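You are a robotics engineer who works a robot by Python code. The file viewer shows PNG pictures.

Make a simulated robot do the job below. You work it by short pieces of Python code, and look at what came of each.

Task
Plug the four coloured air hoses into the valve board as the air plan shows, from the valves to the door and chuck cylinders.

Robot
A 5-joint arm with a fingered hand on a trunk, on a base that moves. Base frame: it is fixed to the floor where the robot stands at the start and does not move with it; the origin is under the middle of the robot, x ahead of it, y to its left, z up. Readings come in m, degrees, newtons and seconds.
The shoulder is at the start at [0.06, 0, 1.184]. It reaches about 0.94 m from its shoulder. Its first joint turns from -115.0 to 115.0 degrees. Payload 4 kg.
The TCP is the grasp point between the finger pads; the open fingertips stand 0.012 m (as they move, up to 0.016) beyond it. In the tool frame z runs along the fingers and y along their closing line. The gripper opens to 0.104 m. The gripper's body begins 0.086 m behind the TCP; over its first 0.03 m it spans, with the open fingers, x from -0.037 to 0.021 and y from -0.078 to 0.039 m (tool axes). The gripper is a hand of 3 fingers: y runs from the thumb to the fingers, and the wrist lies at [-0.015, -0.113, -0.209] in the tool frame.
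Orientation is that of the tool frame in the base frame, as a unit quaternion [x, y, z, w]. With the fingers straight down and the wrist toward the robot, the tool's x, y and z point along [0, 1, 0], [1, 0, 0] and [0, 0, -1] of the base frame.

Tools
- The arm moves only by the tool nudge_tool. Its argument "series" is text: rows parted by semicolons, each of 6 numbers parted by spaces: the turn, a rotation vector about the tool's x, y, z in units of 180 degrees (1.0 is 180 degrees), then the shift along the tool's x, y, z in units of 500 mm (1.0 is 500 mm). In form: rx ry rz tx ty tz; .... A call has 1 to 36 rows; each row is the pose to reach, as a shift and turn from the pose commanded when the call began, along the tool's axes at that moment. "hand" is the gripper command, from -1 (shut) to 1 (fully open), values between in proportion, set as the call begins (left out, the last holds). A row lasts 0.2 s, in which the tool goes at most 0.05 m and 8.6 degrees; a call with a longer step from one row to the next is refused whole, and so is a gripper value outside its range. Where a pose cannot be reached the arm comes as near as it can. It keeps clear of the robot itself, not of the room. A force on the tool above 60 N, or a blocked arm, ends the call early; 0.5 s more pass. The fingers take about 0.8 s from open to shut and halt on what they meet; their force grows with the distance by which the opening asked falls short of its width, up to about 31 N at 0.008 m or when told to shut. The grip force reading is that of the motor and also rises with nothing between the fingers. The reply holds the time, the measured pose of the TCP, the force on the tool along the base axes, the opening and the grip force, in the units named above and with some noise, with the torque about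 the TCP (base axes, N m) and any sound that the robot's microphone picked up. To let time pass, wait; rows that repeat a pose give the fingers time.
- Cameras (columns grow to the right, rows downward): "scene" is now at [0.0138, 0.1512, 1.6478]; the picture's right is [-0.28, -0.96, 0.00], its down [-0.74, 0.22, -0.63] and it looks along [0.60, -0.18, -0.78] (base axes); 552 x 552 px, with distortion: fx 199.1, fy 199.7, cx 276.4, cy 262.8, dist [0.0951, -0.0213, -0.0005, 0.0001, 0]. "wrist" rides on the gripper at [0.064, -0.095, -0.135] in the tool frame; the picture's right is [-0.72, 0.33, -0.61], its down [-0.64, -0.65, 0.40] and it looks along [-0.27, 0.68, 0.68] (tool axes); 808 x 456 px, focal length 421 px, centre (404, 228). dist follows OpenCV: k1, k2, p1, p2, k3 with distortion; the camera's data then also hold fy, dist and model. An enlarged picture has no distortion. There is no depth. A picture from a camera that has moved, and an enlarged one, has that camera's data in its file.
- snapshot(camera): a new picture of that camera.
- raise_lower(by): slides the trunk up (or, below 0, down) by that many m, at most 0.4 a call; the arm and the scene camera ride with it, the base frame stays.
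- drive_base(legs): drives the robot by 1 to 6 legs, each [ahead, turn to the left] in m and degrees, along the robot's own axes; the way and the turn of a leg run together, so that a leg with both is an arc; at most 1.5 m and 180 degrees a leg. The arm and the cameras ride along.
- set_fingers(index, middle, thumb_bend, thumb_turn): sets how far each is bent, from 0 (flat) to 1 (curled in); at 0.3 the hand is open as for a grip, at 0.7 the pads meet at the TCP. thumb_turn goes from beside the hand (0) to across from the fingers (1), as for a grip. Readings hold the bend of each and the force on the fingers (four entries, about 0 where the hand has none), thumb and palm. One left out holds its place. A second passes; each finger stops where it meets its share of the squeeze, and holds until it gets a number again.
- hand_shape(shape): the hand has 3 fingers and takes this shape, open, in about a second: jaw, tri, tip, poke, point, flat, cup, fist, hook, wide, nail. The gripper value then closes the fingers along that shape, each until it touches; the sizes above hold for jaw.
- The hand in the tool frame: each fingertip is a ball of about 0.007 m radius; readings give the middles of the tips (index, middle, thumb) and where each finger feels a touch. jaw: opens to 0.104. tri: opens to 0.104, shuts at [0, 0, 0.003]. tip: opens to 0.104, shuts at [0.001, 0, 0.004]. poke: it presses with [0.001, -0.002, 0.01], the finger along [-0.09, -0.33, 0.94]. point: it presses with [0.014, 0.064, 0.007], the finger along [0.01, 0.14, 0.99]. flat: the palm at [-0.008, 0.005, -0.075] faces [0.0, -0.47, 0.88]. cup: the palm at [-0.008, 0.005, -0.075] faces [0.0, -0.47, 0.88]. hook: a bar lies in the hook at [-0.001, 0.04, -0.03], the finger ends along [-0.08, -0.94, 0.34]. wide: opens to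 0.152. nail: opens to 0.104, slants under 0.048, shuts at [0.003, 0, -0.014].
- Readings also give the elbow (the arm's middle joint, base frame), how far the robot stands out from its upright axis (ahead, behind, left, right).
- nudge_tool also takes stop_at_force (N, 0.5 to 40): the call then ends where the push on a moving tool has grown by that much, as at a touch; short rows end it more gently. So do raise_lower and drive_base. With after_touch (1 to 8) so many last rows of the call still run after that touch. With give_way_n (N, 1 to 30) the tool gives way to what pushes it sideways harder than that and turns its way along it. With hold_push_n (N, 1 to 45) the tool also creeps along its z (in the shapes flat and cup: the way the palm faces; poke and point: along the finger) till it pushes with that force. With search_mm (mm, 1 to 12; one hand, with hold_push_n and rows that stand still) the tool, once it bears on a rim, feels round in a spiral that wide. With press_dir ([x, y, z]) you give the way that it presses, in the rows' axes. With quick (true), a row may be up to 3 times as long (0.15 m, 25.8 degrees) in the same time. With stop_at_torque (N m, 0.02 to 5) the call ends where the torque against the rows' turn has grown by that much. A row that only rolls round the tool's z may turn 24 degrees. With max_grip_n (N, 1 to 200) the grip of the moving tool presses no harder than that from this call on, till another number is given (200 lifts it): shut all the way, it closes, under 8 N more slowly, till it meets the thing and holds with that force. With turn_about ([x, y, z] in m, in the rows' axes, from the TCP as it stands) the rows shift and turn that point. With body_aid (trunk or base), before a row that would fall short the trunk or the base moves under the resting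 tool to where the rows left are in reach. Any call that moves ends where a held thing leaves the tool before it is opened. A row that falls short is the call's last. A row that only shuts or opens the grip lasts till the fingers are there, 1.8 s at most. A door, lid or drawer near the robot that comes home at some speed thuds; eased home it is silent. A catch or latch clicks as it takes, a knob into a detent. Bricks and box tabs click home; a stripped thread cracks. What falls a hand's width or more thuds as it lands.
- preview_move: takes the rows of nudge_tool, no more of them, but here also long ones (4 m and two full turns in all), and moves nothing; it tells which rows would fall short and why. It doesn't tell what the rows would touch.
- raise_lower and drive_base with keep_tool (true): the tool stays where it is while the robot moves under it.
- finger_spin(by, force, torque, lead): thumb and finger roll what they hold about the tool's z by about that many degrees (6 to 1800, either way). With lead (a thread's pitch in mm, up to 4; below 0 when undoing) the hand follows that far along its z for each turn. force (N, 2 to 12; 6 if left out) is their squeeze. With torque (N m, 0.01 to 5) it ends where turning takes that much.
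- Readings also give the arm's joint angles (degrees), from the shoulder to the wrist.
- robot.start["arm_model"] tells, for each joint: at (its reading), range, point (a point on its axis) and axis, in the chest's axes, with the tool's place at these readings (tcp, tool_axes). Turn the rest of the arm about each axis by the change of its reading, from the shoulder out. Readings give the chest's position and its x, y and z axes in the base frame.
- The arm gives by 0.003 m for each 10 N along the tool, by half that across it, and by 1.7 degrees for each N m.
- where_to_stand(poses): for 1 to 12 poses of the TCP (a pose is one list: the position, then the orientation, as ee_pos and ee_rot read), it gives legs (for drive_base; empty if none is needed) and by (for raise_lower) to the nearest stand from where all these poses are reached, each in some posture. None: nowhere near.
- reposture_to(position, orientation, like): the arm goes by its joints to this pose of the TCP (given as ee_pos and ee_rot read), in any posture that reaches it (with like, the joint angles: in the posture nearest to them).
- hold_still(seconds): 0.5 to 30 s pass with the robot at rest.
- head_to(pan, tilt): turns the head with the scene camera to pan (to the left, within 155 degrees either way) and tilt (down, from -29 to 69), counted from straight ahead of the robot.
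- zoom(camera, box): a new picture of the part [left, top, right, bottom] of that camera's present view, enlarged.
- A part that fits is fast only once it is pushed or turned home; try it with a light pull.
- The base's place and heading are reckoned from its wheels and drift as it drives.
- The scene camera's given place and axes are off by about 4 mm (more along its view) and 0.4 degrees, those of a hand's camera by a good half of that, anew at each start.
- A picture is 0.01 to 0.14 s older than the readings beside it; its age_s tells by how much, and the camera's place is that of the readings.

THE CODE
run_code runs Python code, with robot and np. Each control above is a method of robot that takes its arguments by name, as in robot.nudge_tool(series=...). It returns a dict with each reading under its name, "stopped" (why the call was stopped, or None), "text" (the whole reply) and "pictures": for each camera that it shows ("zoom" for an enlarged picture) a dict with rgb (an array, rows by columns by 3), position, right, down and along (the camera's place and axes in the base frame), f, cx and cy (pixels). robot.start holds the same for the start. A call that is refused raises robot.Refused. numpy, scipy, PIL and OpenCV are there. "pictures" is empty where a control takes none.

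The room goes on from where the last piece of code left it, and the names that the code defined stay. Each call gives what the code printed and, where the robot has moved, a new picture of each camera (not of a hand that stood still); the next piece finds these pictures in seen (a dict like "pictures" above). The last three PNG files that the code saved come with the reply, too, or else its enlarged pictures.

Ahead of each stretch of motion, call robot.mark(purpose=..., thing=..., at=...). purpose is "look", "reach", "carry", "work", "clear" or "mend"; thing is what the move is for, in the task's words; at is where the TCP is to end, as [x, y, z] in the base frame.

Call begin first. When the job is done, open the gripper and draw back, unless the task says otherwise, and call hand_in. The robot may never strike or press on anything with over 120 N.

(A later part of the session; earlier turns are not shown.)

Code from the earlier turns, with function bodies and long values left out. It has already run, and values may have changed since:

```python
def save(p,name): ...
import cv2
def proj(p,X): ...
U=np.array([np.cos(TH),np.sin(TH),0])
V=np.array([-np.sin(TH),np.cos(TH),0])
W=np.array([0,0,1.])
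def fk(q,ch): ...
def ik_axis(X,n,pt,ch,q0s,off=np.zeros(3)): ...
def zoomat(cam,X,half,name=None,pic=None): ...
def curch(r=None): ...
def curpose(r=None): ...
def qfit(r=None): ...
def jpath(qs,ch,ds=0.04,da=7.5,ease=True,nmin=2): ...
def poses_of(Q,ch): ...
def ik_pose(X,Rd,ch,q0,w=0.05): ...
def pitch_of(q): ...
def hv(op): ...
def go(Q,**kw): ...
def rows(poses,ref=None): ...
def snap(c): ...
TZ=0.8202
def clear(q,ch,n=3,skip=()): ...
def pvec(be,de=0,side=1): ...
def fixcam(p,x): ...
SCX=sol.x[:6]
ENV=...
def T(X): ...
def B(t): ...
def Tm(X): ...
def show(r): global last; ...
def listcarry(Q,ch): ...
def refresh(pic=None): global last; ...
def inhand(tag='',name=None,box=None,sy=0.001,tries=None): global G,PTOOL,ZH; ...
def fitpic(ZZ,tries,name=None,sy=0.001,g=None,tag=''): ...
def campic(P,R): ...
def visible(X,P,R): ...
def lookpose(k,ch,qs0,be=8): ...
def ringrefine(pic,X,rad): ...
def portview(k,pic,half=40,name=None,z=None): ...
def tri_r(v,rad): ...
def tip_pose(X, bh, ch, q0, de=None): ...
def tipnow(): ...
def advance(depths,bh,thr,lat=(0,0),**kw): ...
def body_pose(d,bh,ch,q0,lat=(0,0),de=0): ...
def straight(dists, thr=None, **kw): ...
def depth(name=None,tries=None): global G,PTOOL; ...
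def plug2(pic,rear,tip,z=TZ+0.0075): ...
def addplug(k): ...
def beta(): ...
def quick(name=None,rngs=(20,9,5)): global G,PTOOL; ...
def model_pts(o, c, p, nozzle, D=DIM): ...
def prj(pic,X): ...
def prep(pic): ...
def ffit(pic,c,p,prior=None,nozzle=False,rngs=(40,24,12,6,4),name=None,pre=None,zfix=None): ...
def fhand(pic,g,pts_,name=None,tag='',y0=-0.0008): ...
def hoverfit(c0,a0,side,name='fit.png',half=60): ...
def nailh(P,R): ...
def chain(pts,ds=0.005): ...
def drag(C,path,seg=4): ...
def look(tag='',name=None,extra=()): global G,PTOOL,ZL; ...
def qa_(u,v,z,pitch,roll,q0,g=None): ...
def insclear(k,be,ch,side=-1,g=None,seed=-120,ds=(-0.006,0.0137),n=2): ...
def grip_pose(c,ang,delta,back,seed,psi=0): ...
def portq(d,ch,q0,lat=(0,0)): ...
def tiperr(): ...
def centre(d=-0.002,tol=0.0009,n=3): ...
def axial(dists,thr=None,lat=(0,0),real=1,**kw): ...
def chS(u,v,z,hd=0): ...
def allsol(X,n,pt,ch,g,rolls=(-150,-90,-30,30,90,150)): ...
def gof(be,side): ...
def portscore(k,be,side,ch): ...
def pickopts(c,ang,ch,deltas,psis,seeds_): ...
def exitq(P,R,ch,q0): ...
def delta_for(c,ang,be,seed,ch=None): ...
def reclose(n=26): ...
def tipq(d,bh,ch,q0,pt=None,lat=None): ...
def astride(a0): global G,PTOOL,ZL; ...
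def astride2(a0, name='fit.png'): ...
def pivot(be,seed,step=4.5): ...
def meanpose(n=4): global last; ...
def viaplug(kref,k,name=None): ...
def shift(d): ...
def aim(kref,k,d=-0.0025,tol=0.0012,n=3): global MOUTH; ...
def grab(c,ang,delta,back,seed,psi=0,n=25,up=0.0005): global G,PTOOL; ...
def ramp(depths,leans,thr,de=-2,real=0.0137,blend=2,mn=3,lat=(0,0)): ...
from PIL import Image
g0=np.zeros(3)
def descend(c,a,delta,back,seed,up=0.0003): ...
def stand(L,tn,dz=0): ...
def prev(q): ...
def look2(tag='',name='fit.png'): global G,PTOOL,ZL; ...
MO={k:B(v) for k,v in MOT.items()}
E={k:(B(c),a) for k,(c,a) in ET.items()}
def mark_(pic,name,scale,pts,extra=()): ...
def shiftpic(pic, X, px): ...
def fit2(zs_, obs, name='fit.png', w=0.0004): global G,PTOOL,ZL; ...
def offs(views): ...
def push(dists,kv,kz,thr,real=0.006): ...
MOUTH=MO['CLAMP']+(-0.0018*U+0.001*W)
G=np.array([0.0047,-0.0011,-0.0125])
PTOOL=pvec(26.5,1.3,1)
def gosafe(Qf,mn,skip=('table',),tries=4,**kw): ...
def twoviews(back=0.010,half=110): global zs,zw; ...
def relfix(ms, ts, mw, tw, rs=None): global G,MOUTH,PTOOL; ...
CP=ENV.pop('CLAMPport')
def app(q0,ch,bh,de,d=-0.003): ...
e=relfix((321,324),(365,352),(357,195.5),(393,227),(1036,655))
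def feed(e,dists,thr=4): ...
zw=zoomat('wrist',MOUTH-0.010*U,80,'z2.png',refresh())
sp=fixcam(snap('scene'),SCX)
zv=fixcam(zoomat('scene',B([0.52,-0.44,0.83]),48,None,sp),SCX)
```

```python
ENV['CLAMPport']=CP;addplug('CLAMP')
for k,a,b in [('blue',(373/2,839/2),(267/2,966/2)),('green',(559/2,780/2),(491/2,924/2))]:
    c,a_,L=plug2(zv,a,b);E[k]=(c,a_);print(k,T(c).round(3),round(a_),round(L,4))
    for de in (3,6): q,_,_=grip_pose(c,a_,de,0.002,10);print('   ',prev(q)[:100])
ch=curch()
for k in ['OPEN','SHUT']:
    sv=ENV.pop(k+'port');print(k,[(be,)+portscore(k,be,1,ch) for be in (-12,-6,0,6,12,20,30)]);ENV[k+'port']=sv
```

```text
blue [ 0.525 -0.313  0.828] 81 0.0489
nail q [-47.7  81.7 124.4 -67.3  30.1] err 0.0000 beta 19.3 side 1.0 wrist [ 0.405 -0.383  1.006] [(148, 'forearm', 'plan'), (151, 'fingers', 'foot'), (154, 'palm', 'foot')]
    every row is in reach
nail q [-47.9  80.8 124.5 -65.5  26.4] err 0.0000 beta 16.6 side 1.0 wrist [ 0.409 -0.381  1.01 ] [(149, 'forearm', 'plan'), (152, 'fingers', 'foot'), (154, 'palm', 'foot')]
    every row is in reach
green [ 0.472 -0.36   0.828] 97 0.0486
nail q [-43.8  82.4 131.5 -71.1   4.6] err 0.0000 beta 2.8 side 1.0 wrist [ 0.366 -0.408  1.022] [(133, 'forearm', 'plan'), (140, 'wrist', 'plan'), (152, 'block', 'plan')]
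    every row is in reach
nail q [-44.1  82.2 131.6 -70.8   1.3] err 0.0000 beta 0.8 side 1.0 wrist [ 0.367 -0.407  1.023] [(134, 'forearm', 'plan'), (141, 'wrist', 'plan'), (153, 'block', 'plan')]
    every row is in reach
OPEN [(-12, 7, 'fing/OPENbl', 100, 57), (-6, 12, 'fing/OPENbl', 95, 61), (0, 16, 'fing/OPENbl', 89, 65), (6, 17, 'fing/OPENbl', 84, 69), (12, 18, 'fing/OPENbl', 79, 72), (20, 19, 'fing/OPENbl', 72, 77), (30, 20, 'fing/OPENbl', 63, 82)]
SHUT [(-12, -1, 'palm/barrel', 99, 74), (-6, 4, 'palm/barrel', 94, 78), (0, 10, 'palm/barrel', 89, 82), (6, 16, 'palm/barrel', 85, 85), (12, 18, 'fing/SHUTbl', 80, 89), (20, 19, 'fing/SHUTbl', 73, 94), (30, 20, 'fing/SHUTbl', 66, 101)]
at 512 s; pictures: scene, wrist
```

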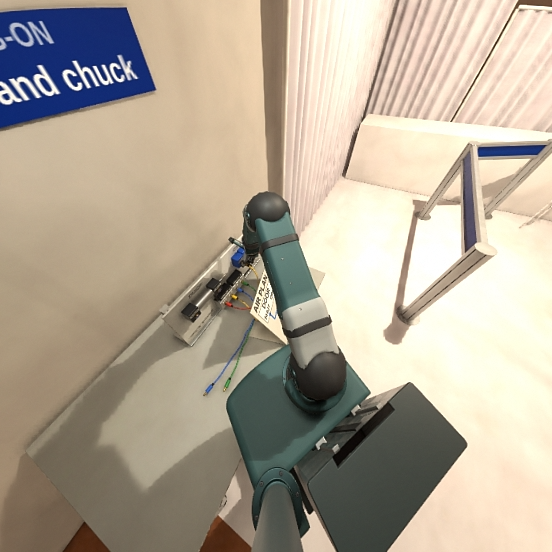

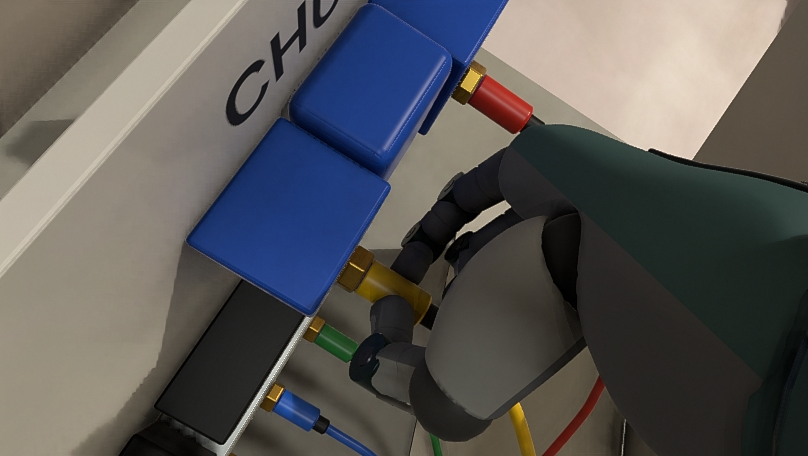

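```python
P,R=meanpose(8);ch=curch();q0=qfit()
qp,Pg,Rp=grip_pose(*E['green'],5,0.002,0);qh=ik_pose(Pg+[0,0,0.028],Rp,ch,qp)
q1=ik_pose(P+0.010*W,R,ch,q0);q2=ik_pose(P+0.030*W+0.003*V-0.004*U,R,ch,q1)
q3=qa_(0.622,-0.71,1.055,72,50,q2,g=g0);q4=qa_(0.592,-0.56,1.03,68,38,q3,g=g0);q5=qa_(0.555,-0.43,0.93,62,20,q4,g=g0);q6=qa_(0.505,-0.378,0.868,56,8,q5,g=g0)
Q=np.vstack([q0,jpath([q0,q1,q2,q3,q4,q5,q6,qh],ch,ds=0.04,da=7)])
for q in Q: print(q.round(0),T(fk(q,ch)[0]).round(3),clear(q,ch,2,skip=('plugCLAMP',)))
print(robot.preview_move(series=rows(poses_of(Q,ch)))['text'].split('\n')[0])
```

```text
nail q [-44.   82.2 131.6 -70.9   2.4] err 0.0000 beta 1.4 side 1.0 wrist [ 0.366 -0.407  1.022] [(134, 'forearm', 'plan'), (141, 'wrist', 'plan'), (153, 'block', 'plan')]
[11. 51. 96. 15. 57.] [ 0.655 -0.795  1.008] [(12, 'fingers', 'CLAMPport'), (21, 'fingers', 'CLAMPblk')]
[11. 49. 97. 17. 57.] [ 0.654 -0.795  1.023] [(13, 'fingers', 'CLAMPport'), (21, 'fingers', 'CLAMPblk')]
[ 10.  44. 101.  17.  56.] [ 0.647 -0.785  1.047] [(29, 'fingers', 'CLAMPblk'), (31, 'fingers', 'CLAMPport')]
[  8.  40. 108.  14.  53.] [ 0.635 -0.751  1.058] [(38, 'fingers', 'CLAMPblk'), (42, 'fingers', 'CLAMPport')]
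[  6.  37. 114.  11.  50.] [ 0.624 -0.715  1.056] [(49, 'fingers', 'CLAMPblk'), (55, 'palm', 'plan')]
[  3.  36. 119.   7.  48.] [ 0.612 -0.679  1.048] [(57, 'palm', 'plan'), (68, 'fingers', 'CLAMPblk')]
[ -0.  35. 124.   4.  45.] [ 0.601 -0.644  1.04 ] [(61, 'palm', 'plan'), (68, 'fingers', 'OPENblk')]
[ -4.  34. 128.  -1.  43.] [ 0.592 -0.607  1.034] [(59, 'fingers', 'OPENport'), (63, 'fingers', 'OPENblk')]
[ -7.  34. 131.  -5.  40.] [ 0.588 -0.576  1.03 ] [(56, 'fingers', 'OPENport'), (61, 'fingers', 'OPENblk')]
[-11.  34. 133. -10.  37.] [ 0.595 -0.554  1.03 ] [(50, 'fingers', 'OPENport'), (51, 'fingers', 'OPENblk')]
[-14.  35. 134. -14.  34.] [ 0.598 -0.53   1.022] [(49, 'fingers', 'barrel'), (51, 'fingers', 'OPENblk')]
[-18.  38. 135. -19.  31.] [ 0.594 -0.505  1.004] [(50, 'fingers', 'barrel'), (52, 'palm', 'barrel')]
[-21.  42. 136. -24.  28.] [ 0.583 -0.479  0.98 ] [(45, 'fingers', 'SHUTport'), (46, 'palm', 'SHUTport')]
[-25.  47. 136. -30.  24.] [ 0.57  -0.456  0.956] [(53, 'palm', 'SHUTport'), (56, 'fingers', 'SHUTport')]
[-28.  51. 137. -35.  21.] [ 0.557 -0.435  0.935] [(69, 'palm', 'SHUTport'), (73, 'fingers', 'SHUTport')]
[-31.  55. 137. -41.  17.] [ 0.548 -0.417  0.917] [(89, 'palm', 'SHUTport'), (91, 'palm', 'SHUTblk')]
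[-35.  60. 137. -48.  14.] [ 0.534 -0.4    0.898] [(84, 'fingers', 'table'), (102, 'wrist', 'plan')]
[-38.  65. 137. -55.  10.] [ 0.517 -0.386  0.879] [(65, 'fingers', 'table'), (112, 'palm', 'table')]
[-41.  70. 137. -62.   7.] [ 0.498 -0.374  0.862] [(49, 'fingers', 'table'), (96, 'palm', 'table')]
[-43.  75. 137. -67.   4.] [ 0.482 -0.367  0.85 ] [(37, 'fingers', 'table'), (86, 'palm', 'table')]
[-44.  77. 136. -71.   2.] [ 0.473 -0.364  0.844] [(31, 'fingers', 'table'), (81, 'palm', 'table')]
every row is in reach
at 512 s; pictures: scene, wrist
```

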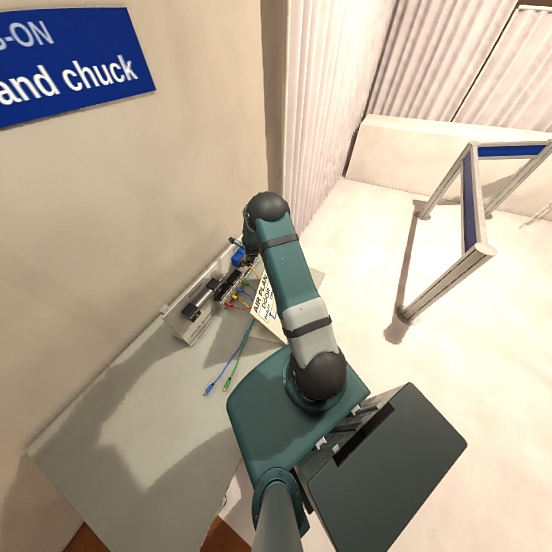

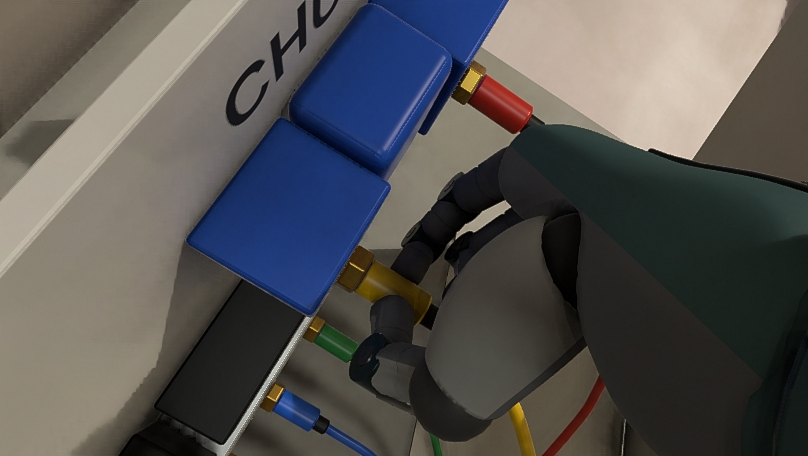

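```python
robot.mark(purpose='clear',thing='let go of the yellow plug in CLAMP',at=fk(q2,ch)[0].tolist())
qr=ik_pose(P+0.003*U,R,ch,q0);q1=ik_pose(P+0.003*U+0.010*W,R,ch,q0);q2=ik_pose(P+0.030*W+0.004*V,R,ch,q1)
r=go(np.array([qr,q1,q2]),hand=hv(0.022))
robot.mark(purpose='reach',thing='free end of the green hose',at=Pg.tolist())
r=gosafe(lambda q0,ch:jpath([q0,q3,q4,q5,q6,qh],ch,ds=0.04,da=7),15,skip=('table','plugCLAMP'))
if r: cg_,ag_=hoverfit(*E['green'],1)
```

```text
t 513.0 stop: None | TCP(T) [ 0.6519 -0.7937  1.0388] F(T) [-0.2 -0.   0.3] meanF None q [10.5 46.9 98.1 17.8 56.8] open 0.0234 grip 0.0 ff [0.0, 0.1, 0.0, 0.0, 0.0, 0.1] bend [0.71, 0.96, 0.5, 1.0] tips [[0.0021, 0.0188, -0.0136], [-0.0077, -0.0029, -0.0505], [0.003, -0.0188, -0.0158]]
rows 19 least clearance (27, 'fingers', 'CLAMPport') at row 0
t 517.2 stop: None | TCP(T) [ 0.4701 -0.3661  0.8474] F(T) [ 0.1 -0.  -0.1] meanF None q [-43.9  76.9 137.  -71.2   2.2] open 0.0225 grip 0.1 ff [0.0, 0.1, 0.0, 0.1, 0.0, 0.0] bend [0.72, 0.93, 0.5, 1.0] tips [[0.0028, 0.0188, -0.0136], [-0.0081, -0.0046, -0.0471], [0.0028, -0.0195, -0.0148]]
plug [ 0.4751 -0.3583  0.8274] dir 96.0 (83, 84, 0.52)
at 517 s; pictures: scene, wrist, fit.png
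```

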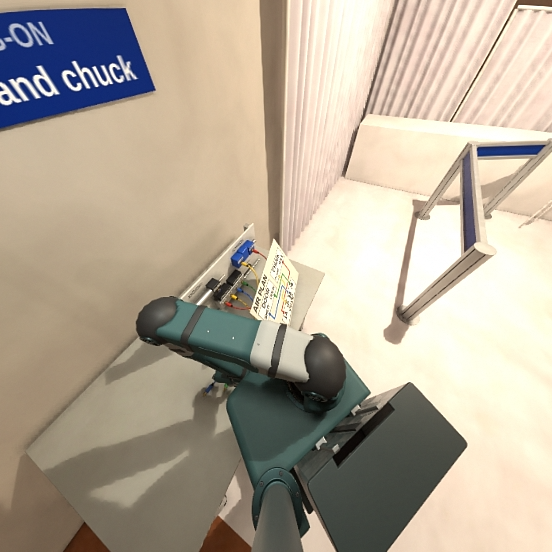

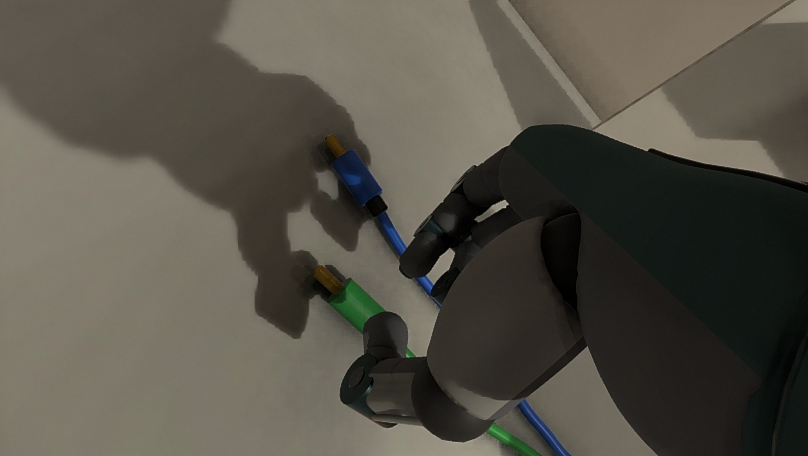

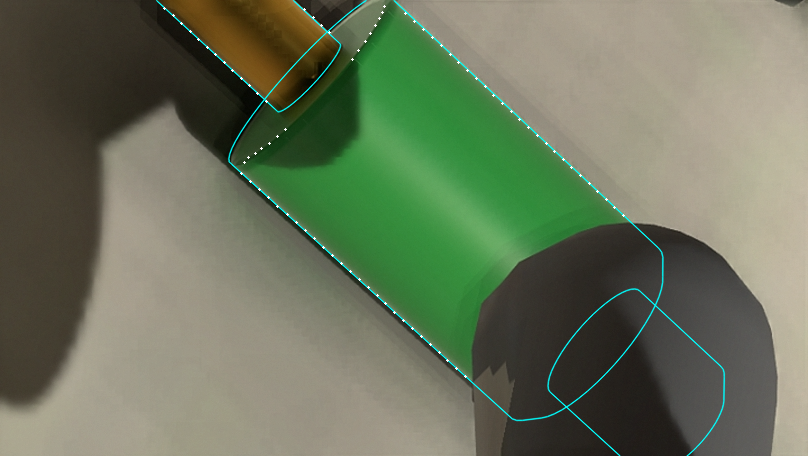

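```python
r=descend(cg_,ag_,5.5,0.003,0,up=0.0002)
```

```text
nail q [-44.   82.1 130.8 -69.9   2.7] err 0.0000 beta 1.6 side 1.0 wrist [ 0.37  -0.406  1.022] [(134, 'forearm', 'plan'), (141, 'wrist', 'plan'), (153, 'block', 'plan')]
rows 5 least clearance (134, 'forearm', 'plan') at row 2
t 518.9 stop: None | TCP(T) [ 0.4765 -0.3658  0.8153] F(T) [-0.8  0.1  0.3] meanF None q [-43.6  81.9 131.1 -70.1   2.3] open 0.0225 grip 0.0 ff [0.0, 0.0, 0.0, 0.0, 0.1, 0.0] bend [0.72, 0.93, 0.5, 1.0] tips [[0.0028, 0.0188, -0.0136], [-0.0081, -0.0046, -0.0471], [0.0028, -0.0195, -0.0148]]
pinch - axis [ 0.2 -1.1 -1.3]
astride T [ 0.4742 -0.3593  0.828 ] dir 95.0 elev -1.0 | tool mm [  5.8  -1.5 -13.8] beta 2.4 delta 6.4 (103, 132, 0.6)
pinch above axis (mm) -1.3
axis at the pads: y -1.8 z -13.9, s -2.8
at 519 s; pictures: scene, wrist, fit.png
```

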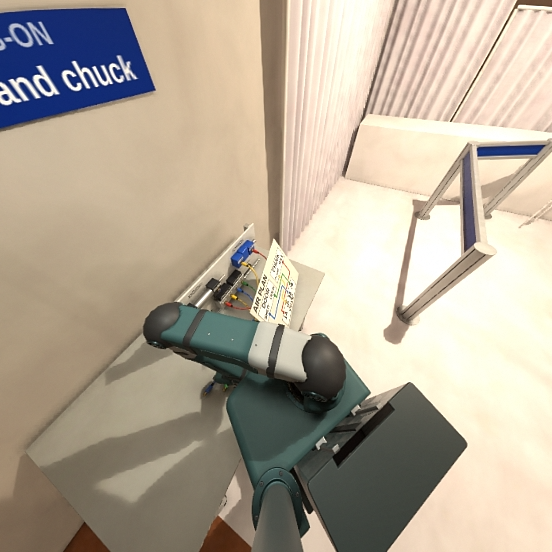

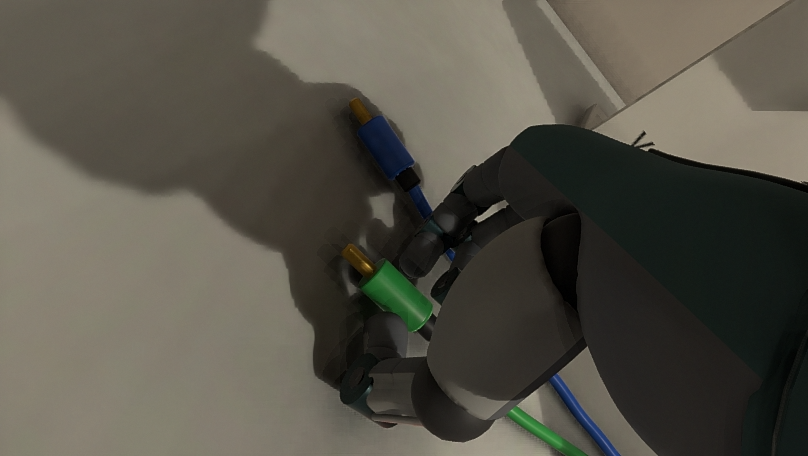

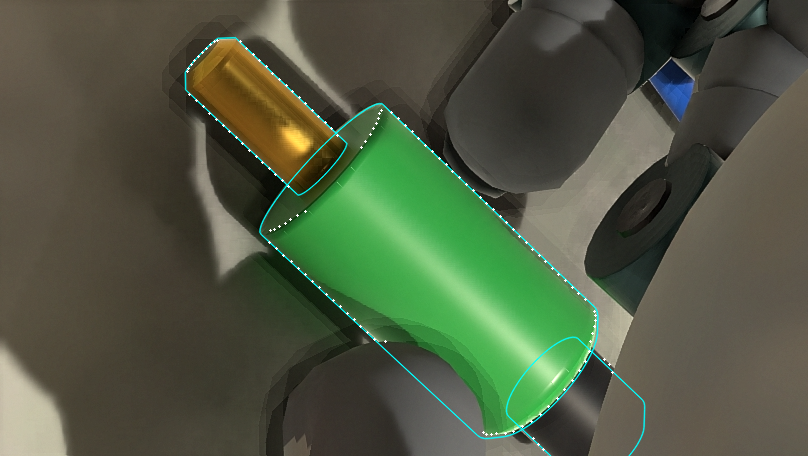

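```python
r=robot.nudge_tool(series='0 0 0 0 0 0; 0 0 0 0 0 0',hand=-1,max_grip_n=25);show(r);G[1]=-0.001;PTOOL=pvec(beta(),2,1);look2('gripped')
MOUTH=MO['OPEN']+(0.0003*U+0.002*W);LAT=(0,0);P,R=meanpose(8);ch=curch();q0=qfit();c0=T(P+R@G)
qa=qa_(c0[0]+0.003,c0[1]-0.002,TZ+0.025,pitch_of(q0)+1,q0[4],q0);qb=qa_(0.497,-0.378,0.875,58,7,qa)
qc=qa_(0.535,-0.44,0.955,72,22,qb);qd=qa_(0.585,-0.53,1.015,82,45,qc)
qe=tipq(-0.012,0,ch,np.array([-5,45,100,30,65.]),lat=(0.014,0.008))
Q=jpath([q0,qa,qb,qc,qd,qe],ch,ds=0.03,da=6);listcarry(Q,ch)
print(robot.preview_move(series=rows(poses_of(Q,ch)))['text'].split('\n')[0])
```

```text
t 520.4 stop: None | TCP(T) [ 0.4764 -0.3659  0.8152] F(T) [ 0.3  1.1 -0.6] meanF [-0.07 -0.08  0.  ] q [-43.6  81.9 131.1 -70.1   2.3] open 0.0095 grip 24.8 ff [21.0, 0.1, 0.0, 0.0, 21.0, 0.0] bend [0.74, 0.98, 0.5, 1.0] tips [[0.0032, 0.011, -0.0141], [-0.0085, -0.0028, -0.054], [0.0023, -0.0118, -0.0152]]
   EXTRA: {'touch': [[0.0026, 0.0075, -0.0146], None, [0.0019, -0.0081, -0.0158]]}
gripped T [ 0.4752 -0.3588  0.8297] dir 99.5 elev -1.6 | tool mm [  6.2  -0.4 -15.6] beta 3.0 delta 2.0 (94, 124, 0.51)
[-43.  80. 133. -69.   2.] plug [ 0.477 -0.36   0.841] dir 99 el -2 tip u 0.472 [(12, 'fingers', 'table'), (62, 'palm', 'table')]
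[-42.  75. 135. -64.   4.] plug [ 0.486 -0.366  0.859] dir 97 el -1 tip u 0.482 [(30, 'fingers', 'table'), (78, 'palm', 'table')]
[-39.  70. 136. -58.   7.] plug [ 0.496 -0.377  0.874] dir 91 el 0 tip u 0.495 [(44, 'fingers', 'table'), (91, 'palm', 'table')]
[-37.  65. 136. -51.  10.] plug [ 0.512 -0.388  0.891] dir 86 el 2 tip u 0.514 [(61, 'fingers', 'table'), (106, 'palm', 'table')]
[-34.  60. 136. -43.  13.] plug [ 0.525 -0.401  0.91 ] dir 81 el 2 tip u 0.530 [(79, 'fingers', 'table'), (99, 'wrist', 'plan')]
[-32.  55. 136. -36.  16.] plug [ 0.534 -0.414  0.928] dir 76 el 3 tip u 0.541 [(94, 'wrist', 'plan'), (96, 'block', 'plan')]
[-29.  51. 136. -29.  19.] plug [ 0.537 -0.426  0.943] dir 71 el 3 tip u 0.546 [(84, 'block', 'plan'), (86, 'ring', 'plan')]
[-27.  49. 136. -24.  22.] plug [ 0.536 -0.438  0.954] dir 65 el 3 tip u 0.547 [(74, 'block', 'plan'), (74, 'ring', 'plan')]
[-25.  47. 136. -18.  25.] plug [ 0.534 -0.45   0.962] dir 60 el 3 tip u 0.548 [(64, 'ring', 'plan'), (66, 'block', 'plan')]
[-23.  45. 135. -13.  28.] plug [ 0.539 -0.463  0.972] dir 55 el 3 tip u 0.555 [(57, 'ring', 'plan'), (60, 'block', 'plan')]
[-21.  43. 134.  -9.  32.] plug [ 0.549 -0.477  0.983] dir 49 el 3 tip u 0.567 [(53, 'ring', 'plan'), (58, 'block', 'plan')]
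[-19.  41. 132.  -4.  35.] plug [ 0.561 -0.492  0.994] dir 43 el 3 tip u 0.581 [(55, 'ring', 'plan'), (63, 'block', 'plan')]
[-17.  40. 129.   0.  39.] plug [ 0.573 -0.508  1.005] dir 37 el 3 tip u 0.595 [(61, 'ring', 'plan'), (70, 'palm', 'barrel')]
[-15.  39. 127.   5.  43.] plug [ 0.582 -0.523  1.012] dir 31 el 2 tip u 0.606 [(64, 'palm', 'barrel'), (66, 'palm', 'OPENblk')]
[-13.  39. 125.   9.  47.] plug [ 0.588 -0.538  1.017] dir 26 el 1 tip u 0.613 [(56, 'palm', 'OPENport'), (58, 'palm', 'OPENblk')]
[-11.  40. 122.  13.  51.] plug [ 0.597 -0.553  1.022] dir 20 el 1 tip u 0.622 [(48, 'palm', 'OPENport'), (52, 'fingers', 'OPENport')]
[ -9.  40. 118.  17.  55.] plug [ 0.607 -0.57   1.026] dir 14 el -0 tip u 0.634 [(43, 'palm', 'OPENport'), (46, 'fingers', 'OPENport')]
[ -8.  41. 115.  21.  59.] plug [ 0.619 -0.588  1.028] dir 8 el -1 tip u 0.646 [(39, 'palm', 'OPENblk'), (39, 'palm', 'OPENport')]
[ -7.  43. 112.  24.  62.] plug [ 0.628 -0.602  1.029] dir 4 el -2 tip u 0.655 [(36, 'fingers', 'OPENport'), (36, 'palm', 'OPENblk')]
[ -6.  43. 110.  25.  64.] plug [ 0.633 -0.61   1.029] dir 2 el -2 tip u 0.660 [(34, 'fingers', 'OPENport'), (36, 'palm', 'OPENblk')]
every row is in reach
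at 520 s; pictures: scene, wrist, fit.png
```

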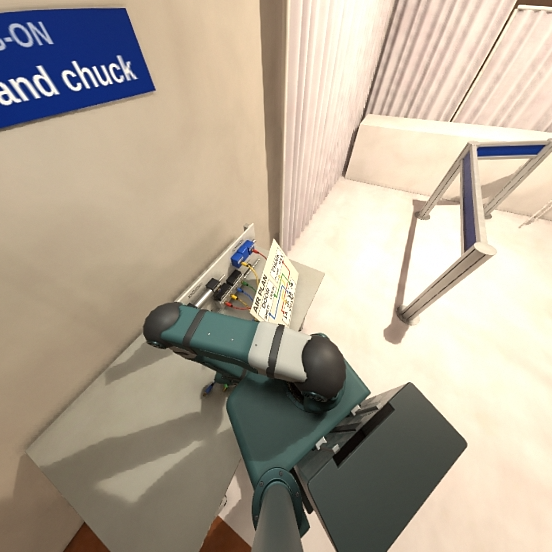

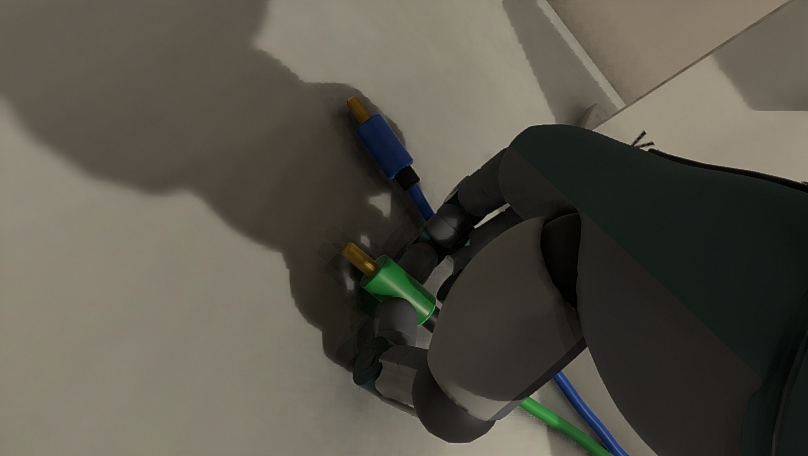

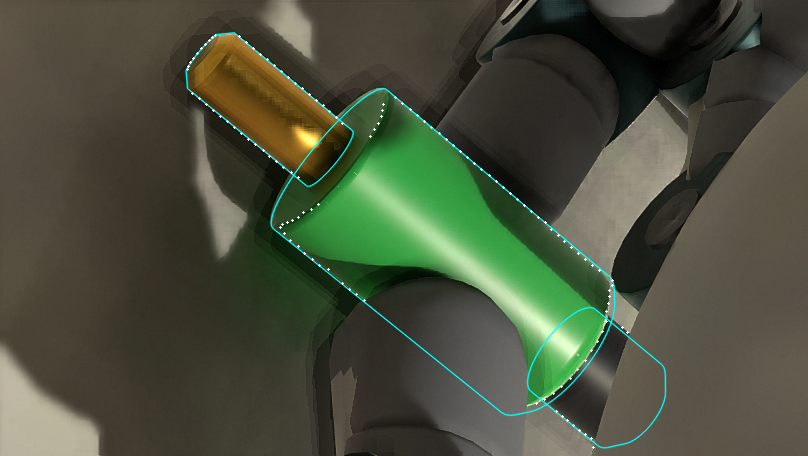

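```python
robot.mark(purpose='carry',thing='free end of the green hose to the door port OPEN',at=(MOUTH-0.02*U).tolist())
r=go(Q[:3]);look2('lifted',None)
s=(0.003-G[0])/PTOOL[0];zp=(G+s*PTOOL)[2]
if r['grasp_force']>20 and zp<-0.011:
    r=gosafe(lambda q0,ch:jpath([q0,qc,qd,qe],ch,ds=0.03,da=6),14)
    if r:
        look2('near OPEN');sp=fixcam(snap('scene'),SCX);twoviews()
```

```text
t 521.5 stop: None | TCP(T) [ 0.4951 -0.3838  0.8586] F(T) [-0.6  0.1 -0.2] meanF None q [-39.1  69.8 136.  -57.4   6.6] open 0.0095 grip 25.0 ff [21.0, 0.0, 0.0, 0.0, 21.0, 0.1] bend [0.74, 1.0, 0.5, 1.0] tips [[0.0032, 0.011, -0.0141], [-0.0092, -0.002, -0.0589], [0.0024, -0.0119, -0.0157]]
   EXTRA: {'touch': [[0.0028, 0.0075, -0.0146], None, [0.002, -0.0076, -0.0156]]}
lifted T [ 0.497  -0.3763  0.8747] dir 90.5 elev 0.6 | tool mm [  6.   -0.1 -15.3] beta 2.6 delta 3.0 (93, 117, 0.74)
rows 18 least clearance (34, 'fingers', 'OPENport') at row 17
t 526.2 stop: None | TCP(T) [ 0.6271 -0.6041  1.0139] F(T) [ 0.   0.9 -0.1] meanF None q [ -5.7  43.8 109.6  25.3  63.6] open 0.0094 grip 24.4 ff [22.8, 0.0, 0.0, 0.1, 22.0, 0.0] bend [0.75, 1.0, 0.5, 1.0] tips [[0.0032, 0.011, -0.0141], [-0.0092, -0.002, -0.0589], [0.0024, -0.0119, -0.0157]]
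   EXTRA: {'touch': [[0.0026, 0.0063, -0.0145], None, [0.0033, -0.0084, -0.0165]]}
near OPEN T [ 0.6336 -0.6117  1.025 ] dir -2.1 elev 1.0 | tool mm [  6.    0.3 -14.8] beta -2.1 delta 3.2 (97, 126, 0.74)
scene: mouth [306. 253.] tip [333. 415.] rear [1056.  824.] | wrist: mouth [371. 136.] tip [395. 282.]
tip - mouth (mm) [-11.    9.8   5.4]
at 527 s; pictures: scene, wrist, fit.png, z1.png, z2.png
```

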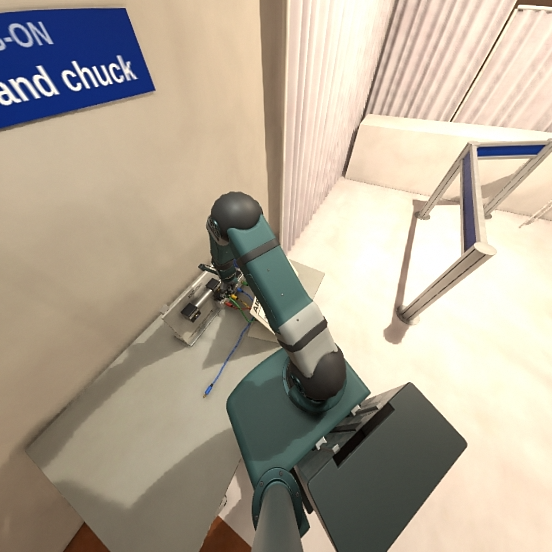

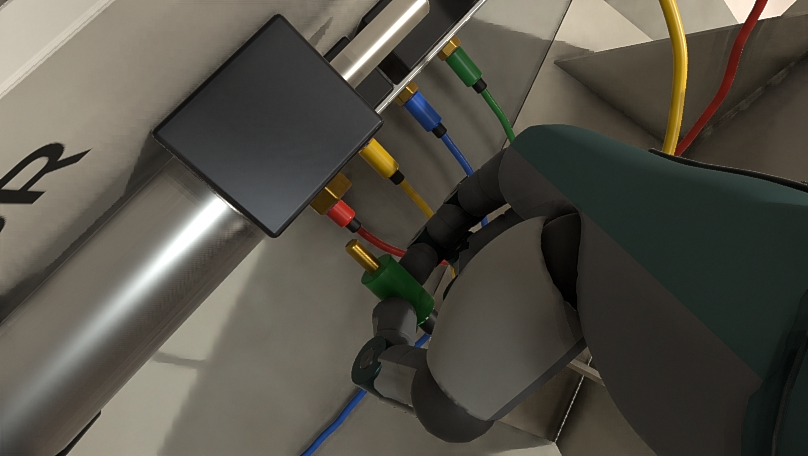

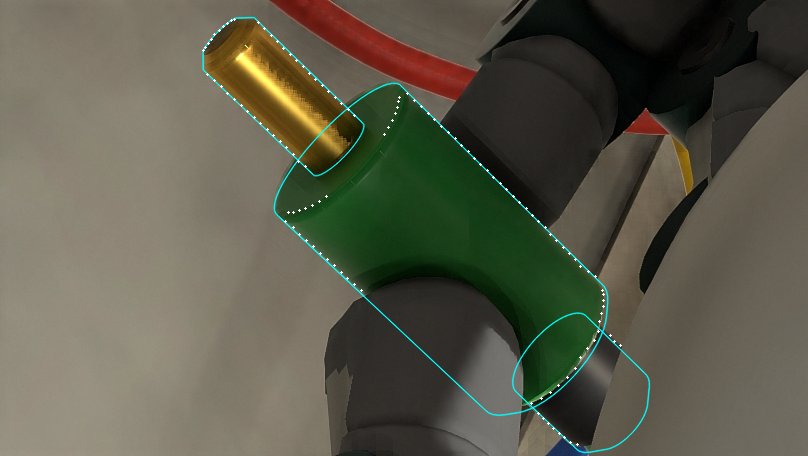

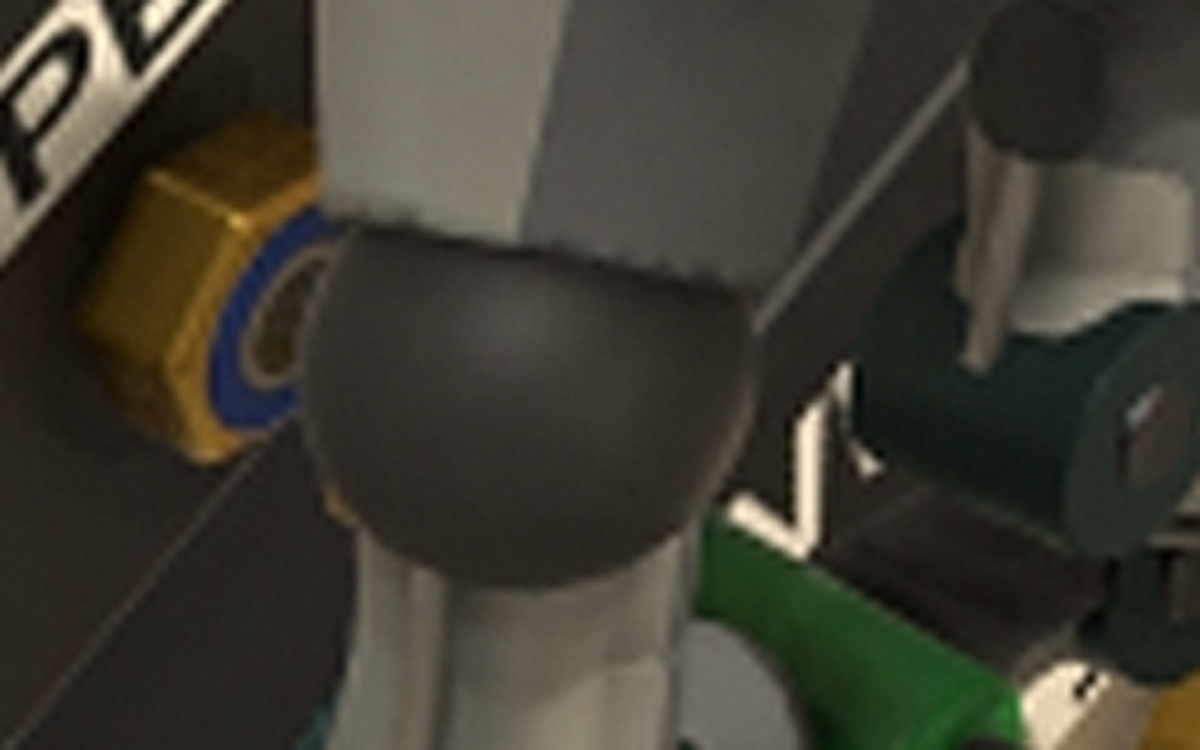

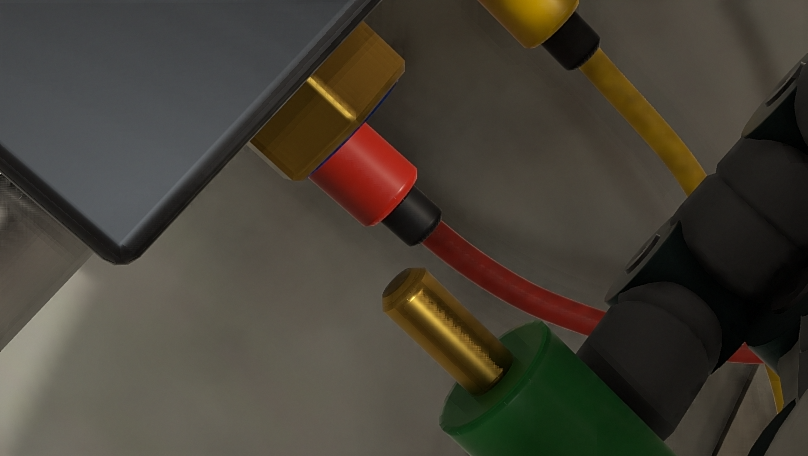

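```python
z0=fixcam(zoomat('scene',MOUTH-0.026*U,9,None,sp),SCX);P,R=meanpose(8);c=P+R@G;p=R@PTOOL
m=proj(z0,MOUTH);x0,y0=int(m[0]-45),int(m[1]-40)
im=cv2.resize(z0['rgb'][y0:y0+200,x0:x0+240],None,fx=5,fy=5,interpolation=cv2.INTER_CUBIC)
z0=dict(z0,cx=(z0['cx']-x0+0.5)*5-0.5,cy=(z0['cy']-y0+0.5)*5-0.5,f=z0['f']*5,rgb=im);save(z0,'z1.png')
print(proj(z0,MOUTH),proj(z0,tipnow()),proj(z0,c-0.0228*p))
```

```text
[230.4803 204.3075] [257.1451 366.0963] [980.0819 774.6704]
at 527 s; pictures: z1.png
```

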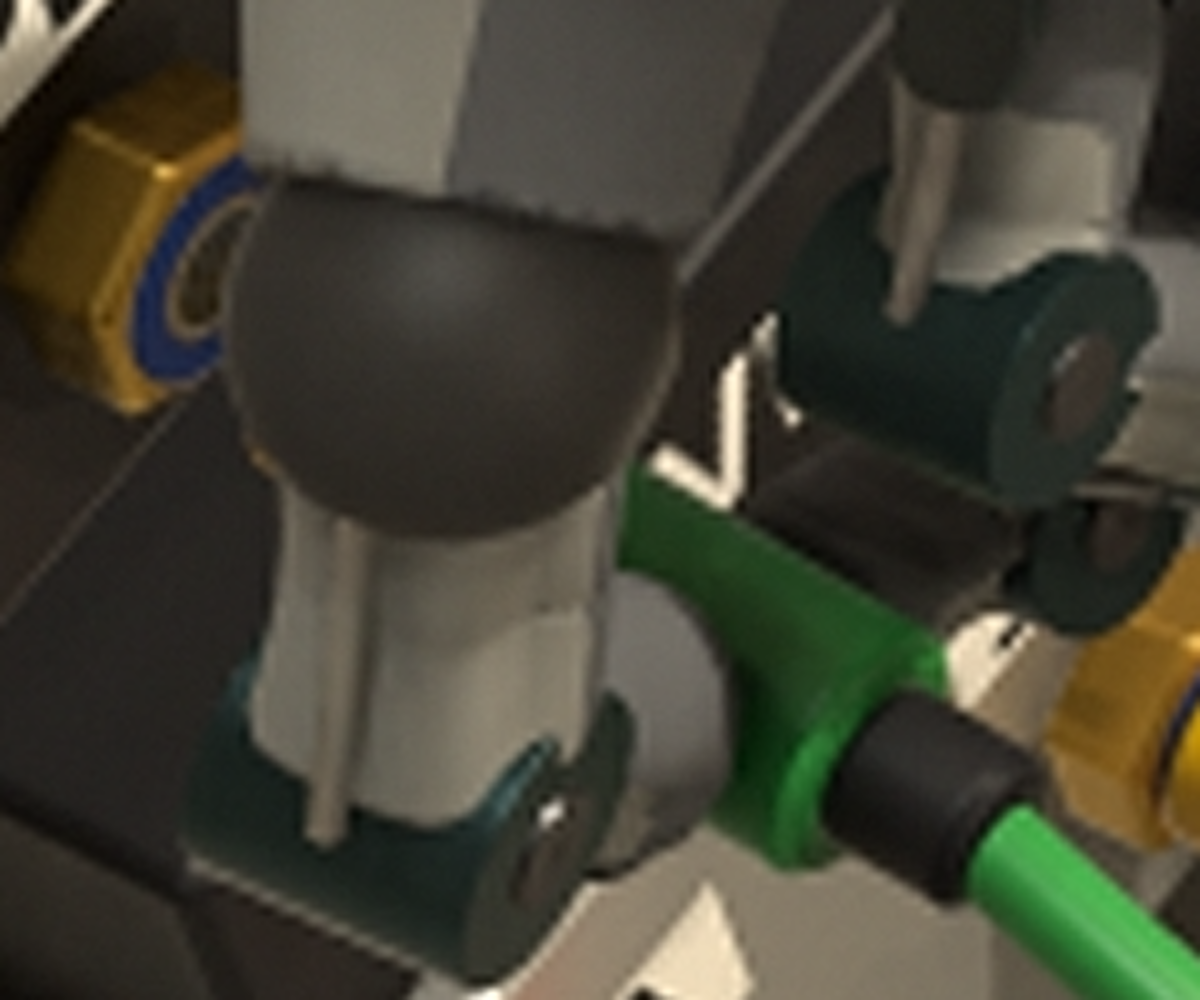

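```python
zs=z0;relfix((221,266),(274,414),(355,126),(396,282),(995,831))
OP=ENV.pop('OPENport')
r=gosafe(lambda q0,ch:app(q0,ch,-1.5,2),10,stop_at_force=4)
def twoviews(half=70):
    global zs,zw
    z0=fixcam(zoomat('scene',MOUTH-0.024*U,9,None,sp),SCX);zw=zoomat('wrist',(MOUTH+tipnow())/2-0.003*U,half,None,refresh());P,R=meanpose(8);c=P+R@G;p=R@PTOOL
    m=proj(z0,MOUTH);x0,y0=max(0,int(m[0]-45)),max(0,int(m[1]-40))
    im=cv2.resize(z0['rgb'][y0:y0+190,x0:x0+240],None,fx=5,fy=5,interpolation=cv2.INTER_CUBIC)
    zs=dict(z0,cx=(z0['cx']-x0+0.5)*5-0.5,cy=(z0['cy']-y0+0.5)*5-0.5,f=z0['f']*5,rgb=im);save(zs,'z1.png');save(zw,'z2.png')
    print('scene: mouth',proj(zs,MOUTH).round(),'tip',proj(zs,tipnow()).round(),'rear',proj(zs,c-0.0228*p).round(),'| wrist: mouth',proj(zw,MOUTH).round(),'tip',proj(zw,tipnow()).round());tiperr()
if r: twoviews()
```

```text
mouth moved [ 1.9  0.3 -2.1] resid [-0.5  0.2  0.7 -0.5]
rear off (along, up) mm [ 0.4 -1.3]
tip - mouth (mm) [-12.9   9.5   7.4]
rows 4 least clearance (30, 'fingers', 'OPENblk') at row 2
t 528.1 stop: None | TCP(T) [ 0.6368 -0.6145  1.0061] F(T) [ 0.4 -0.1 -0.3] meanF None q [ -5.1  46.4 105.5  28.   62.5] open 0.0094 grip 25.0 ff [22.8, 0.0, 0.0, 0.0, 22.0, 0.0] bend [0.75, 1.0, 0.5, 1.0] tips [[0.0032, 0.011, -0.0141], [-0.0092, -0.002, -0.0589], [0.0024, -0.0119, -0.0157]]
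   EXTRA: {'touch': [[0.0031, 0.0066, -0.0144], None, [0.0028, -0.0078, -0.0163]]}
scene: mouth [230. 206.] tip [271. 228.] rear [985. 615.] | wrist: mouth [343. 192.] tip [382. 238.]
tip - mouth (mm) [-3.7  0.6  1.3]
at 528 s; pictures: scene, wrist, z1.png, z2.png
```

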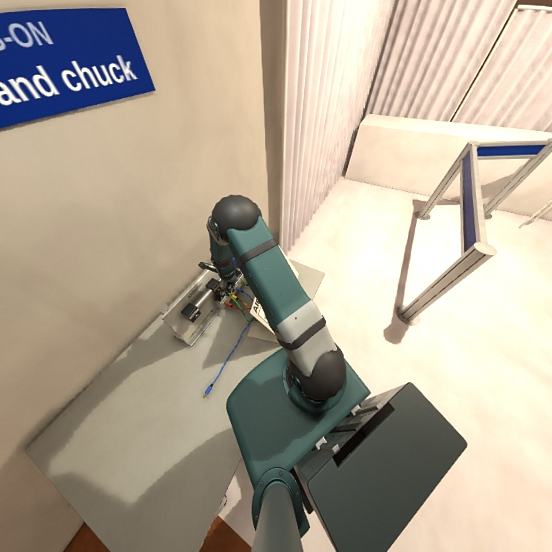

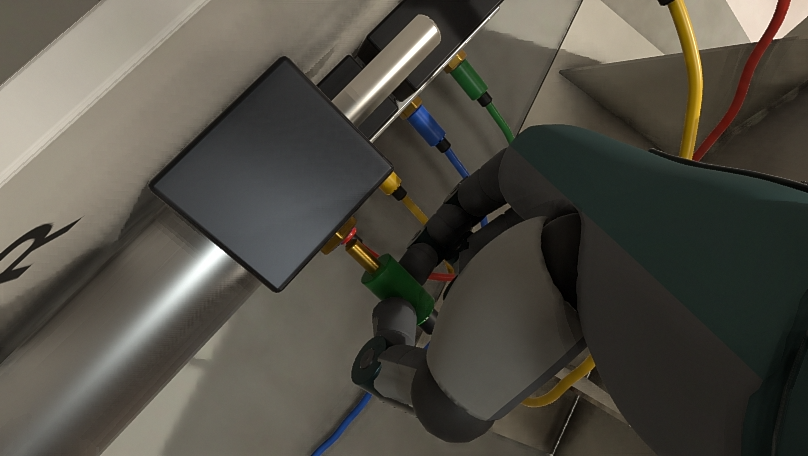

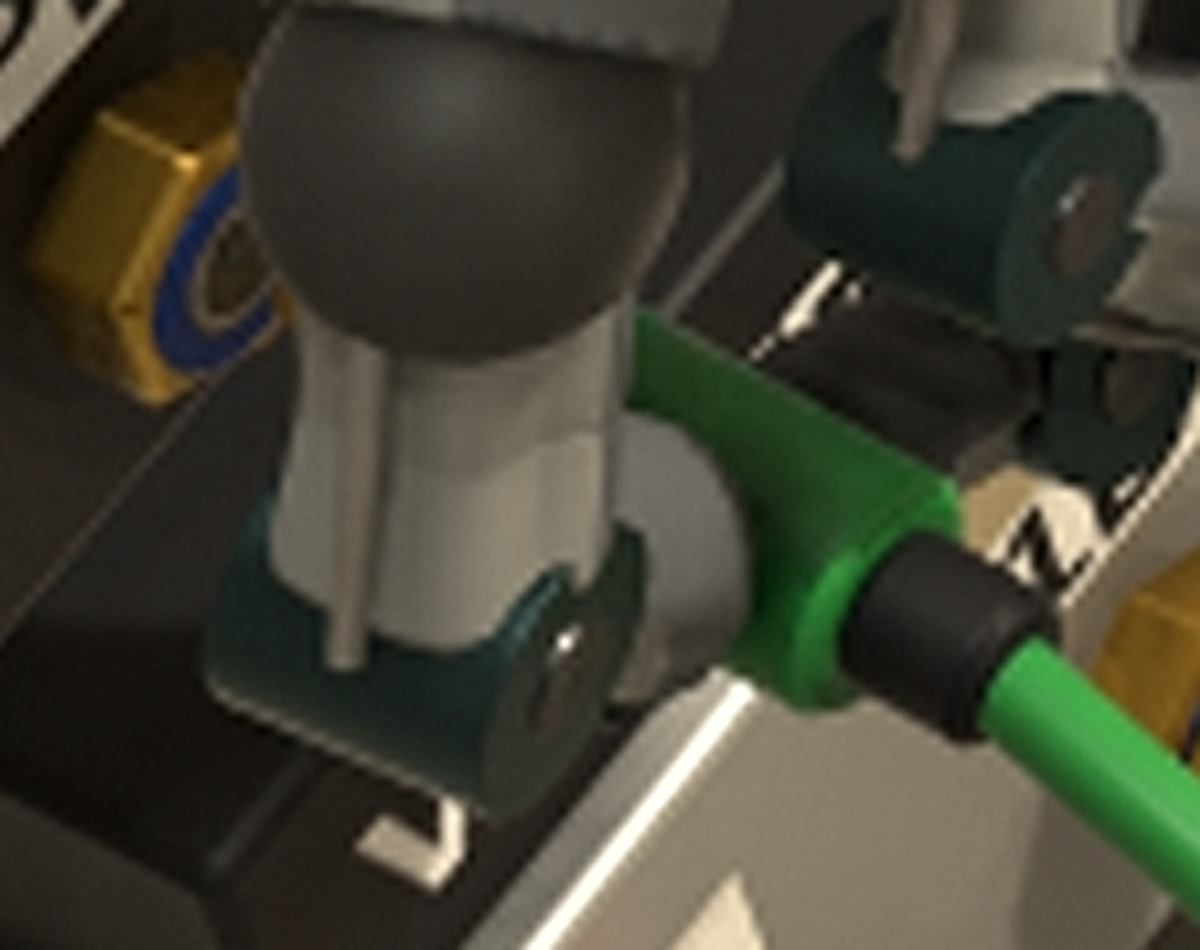

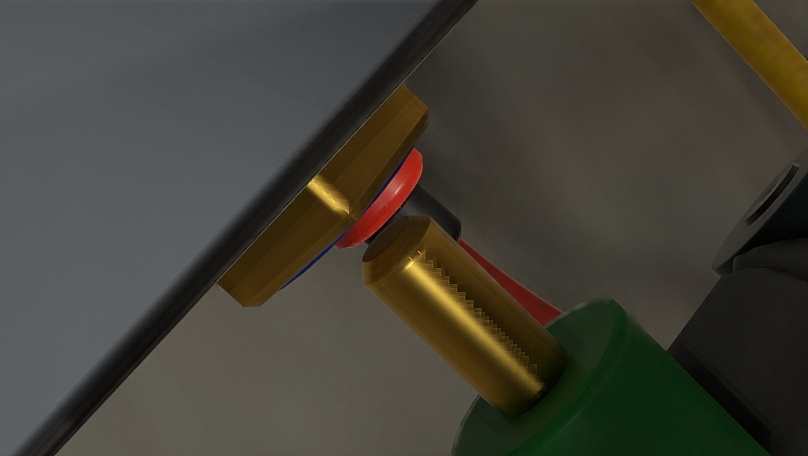

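```python
e=relfix((243,257),(297,268),(345,211),(389,239),(1009,669))
if np.hypot(e[1],e[2])<0.002:
    robot.mark(purpose='work',thing='green hose plug into the door port OPEN',at=(curpose()[0]+0.017*U).tolist())
    r=feed(e,np.r_[0.0006,0.0015,np.arange(0.003,0.0085-e[0],0.0016)]);meanpose();tiperr();zw=zoomat('wrist',MOUTH-0.010*U,80,'z2.png',refresh());look2('fed');meanpose();tiperr()
```

```text
mouth moved [-0.4  1.1  1. ] resid [-0.2  0.1  0.4 -0.3]
rear off (along, up) mm [ 0.6 -1.9]
tip - mouth (mm) [-3.3 -0.6  0.3]
rows 8 least clearance (21, 'fingers', 'OPENblk') at row 7
t 530.7 stop: stopped in row 8: the force on the tool changed by as much as was asked; the commanded pose now lies on the row's line, as far along as the tool got | TCP(T) [ 0.6434 -0.6146  1.0056] F(T) [-0.5 -0.1 -0.2] meanF None q [ -5.6  47.1 104.   28.7  63.1] open 0.0092 grip 25.2 ff [22.3, 0.0, 0.0, 0.1, 20.5, 0.1] bend [0.75, 1.0, 0.5, 1.0] tips [[0.0032, 0.011, -0.0141], [-0.0092, -0.002, -0.0589], [0.0026, -0.0136, -0.0163]]
   EXTRA: {'touch': [[0.0033, 0.0059, -0.0138], None, [0.0032, -0.0085, -0.0146]]}
tip - mouth (mm) [ 5.  -0.1 -0.9]
fed T [ 0.6509 -0.6204  1.0183] dir -3.1 elev 1.2 | tool mm [  6.   -0.  -14.9] beta -4.0 delta 3.6 (67, 93, 0.77)
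tip - mouth (mm) [ 4.9 -0.6 -0.1]
at 531 s; pictures: scene, wrist, z2.png, fit.png
```

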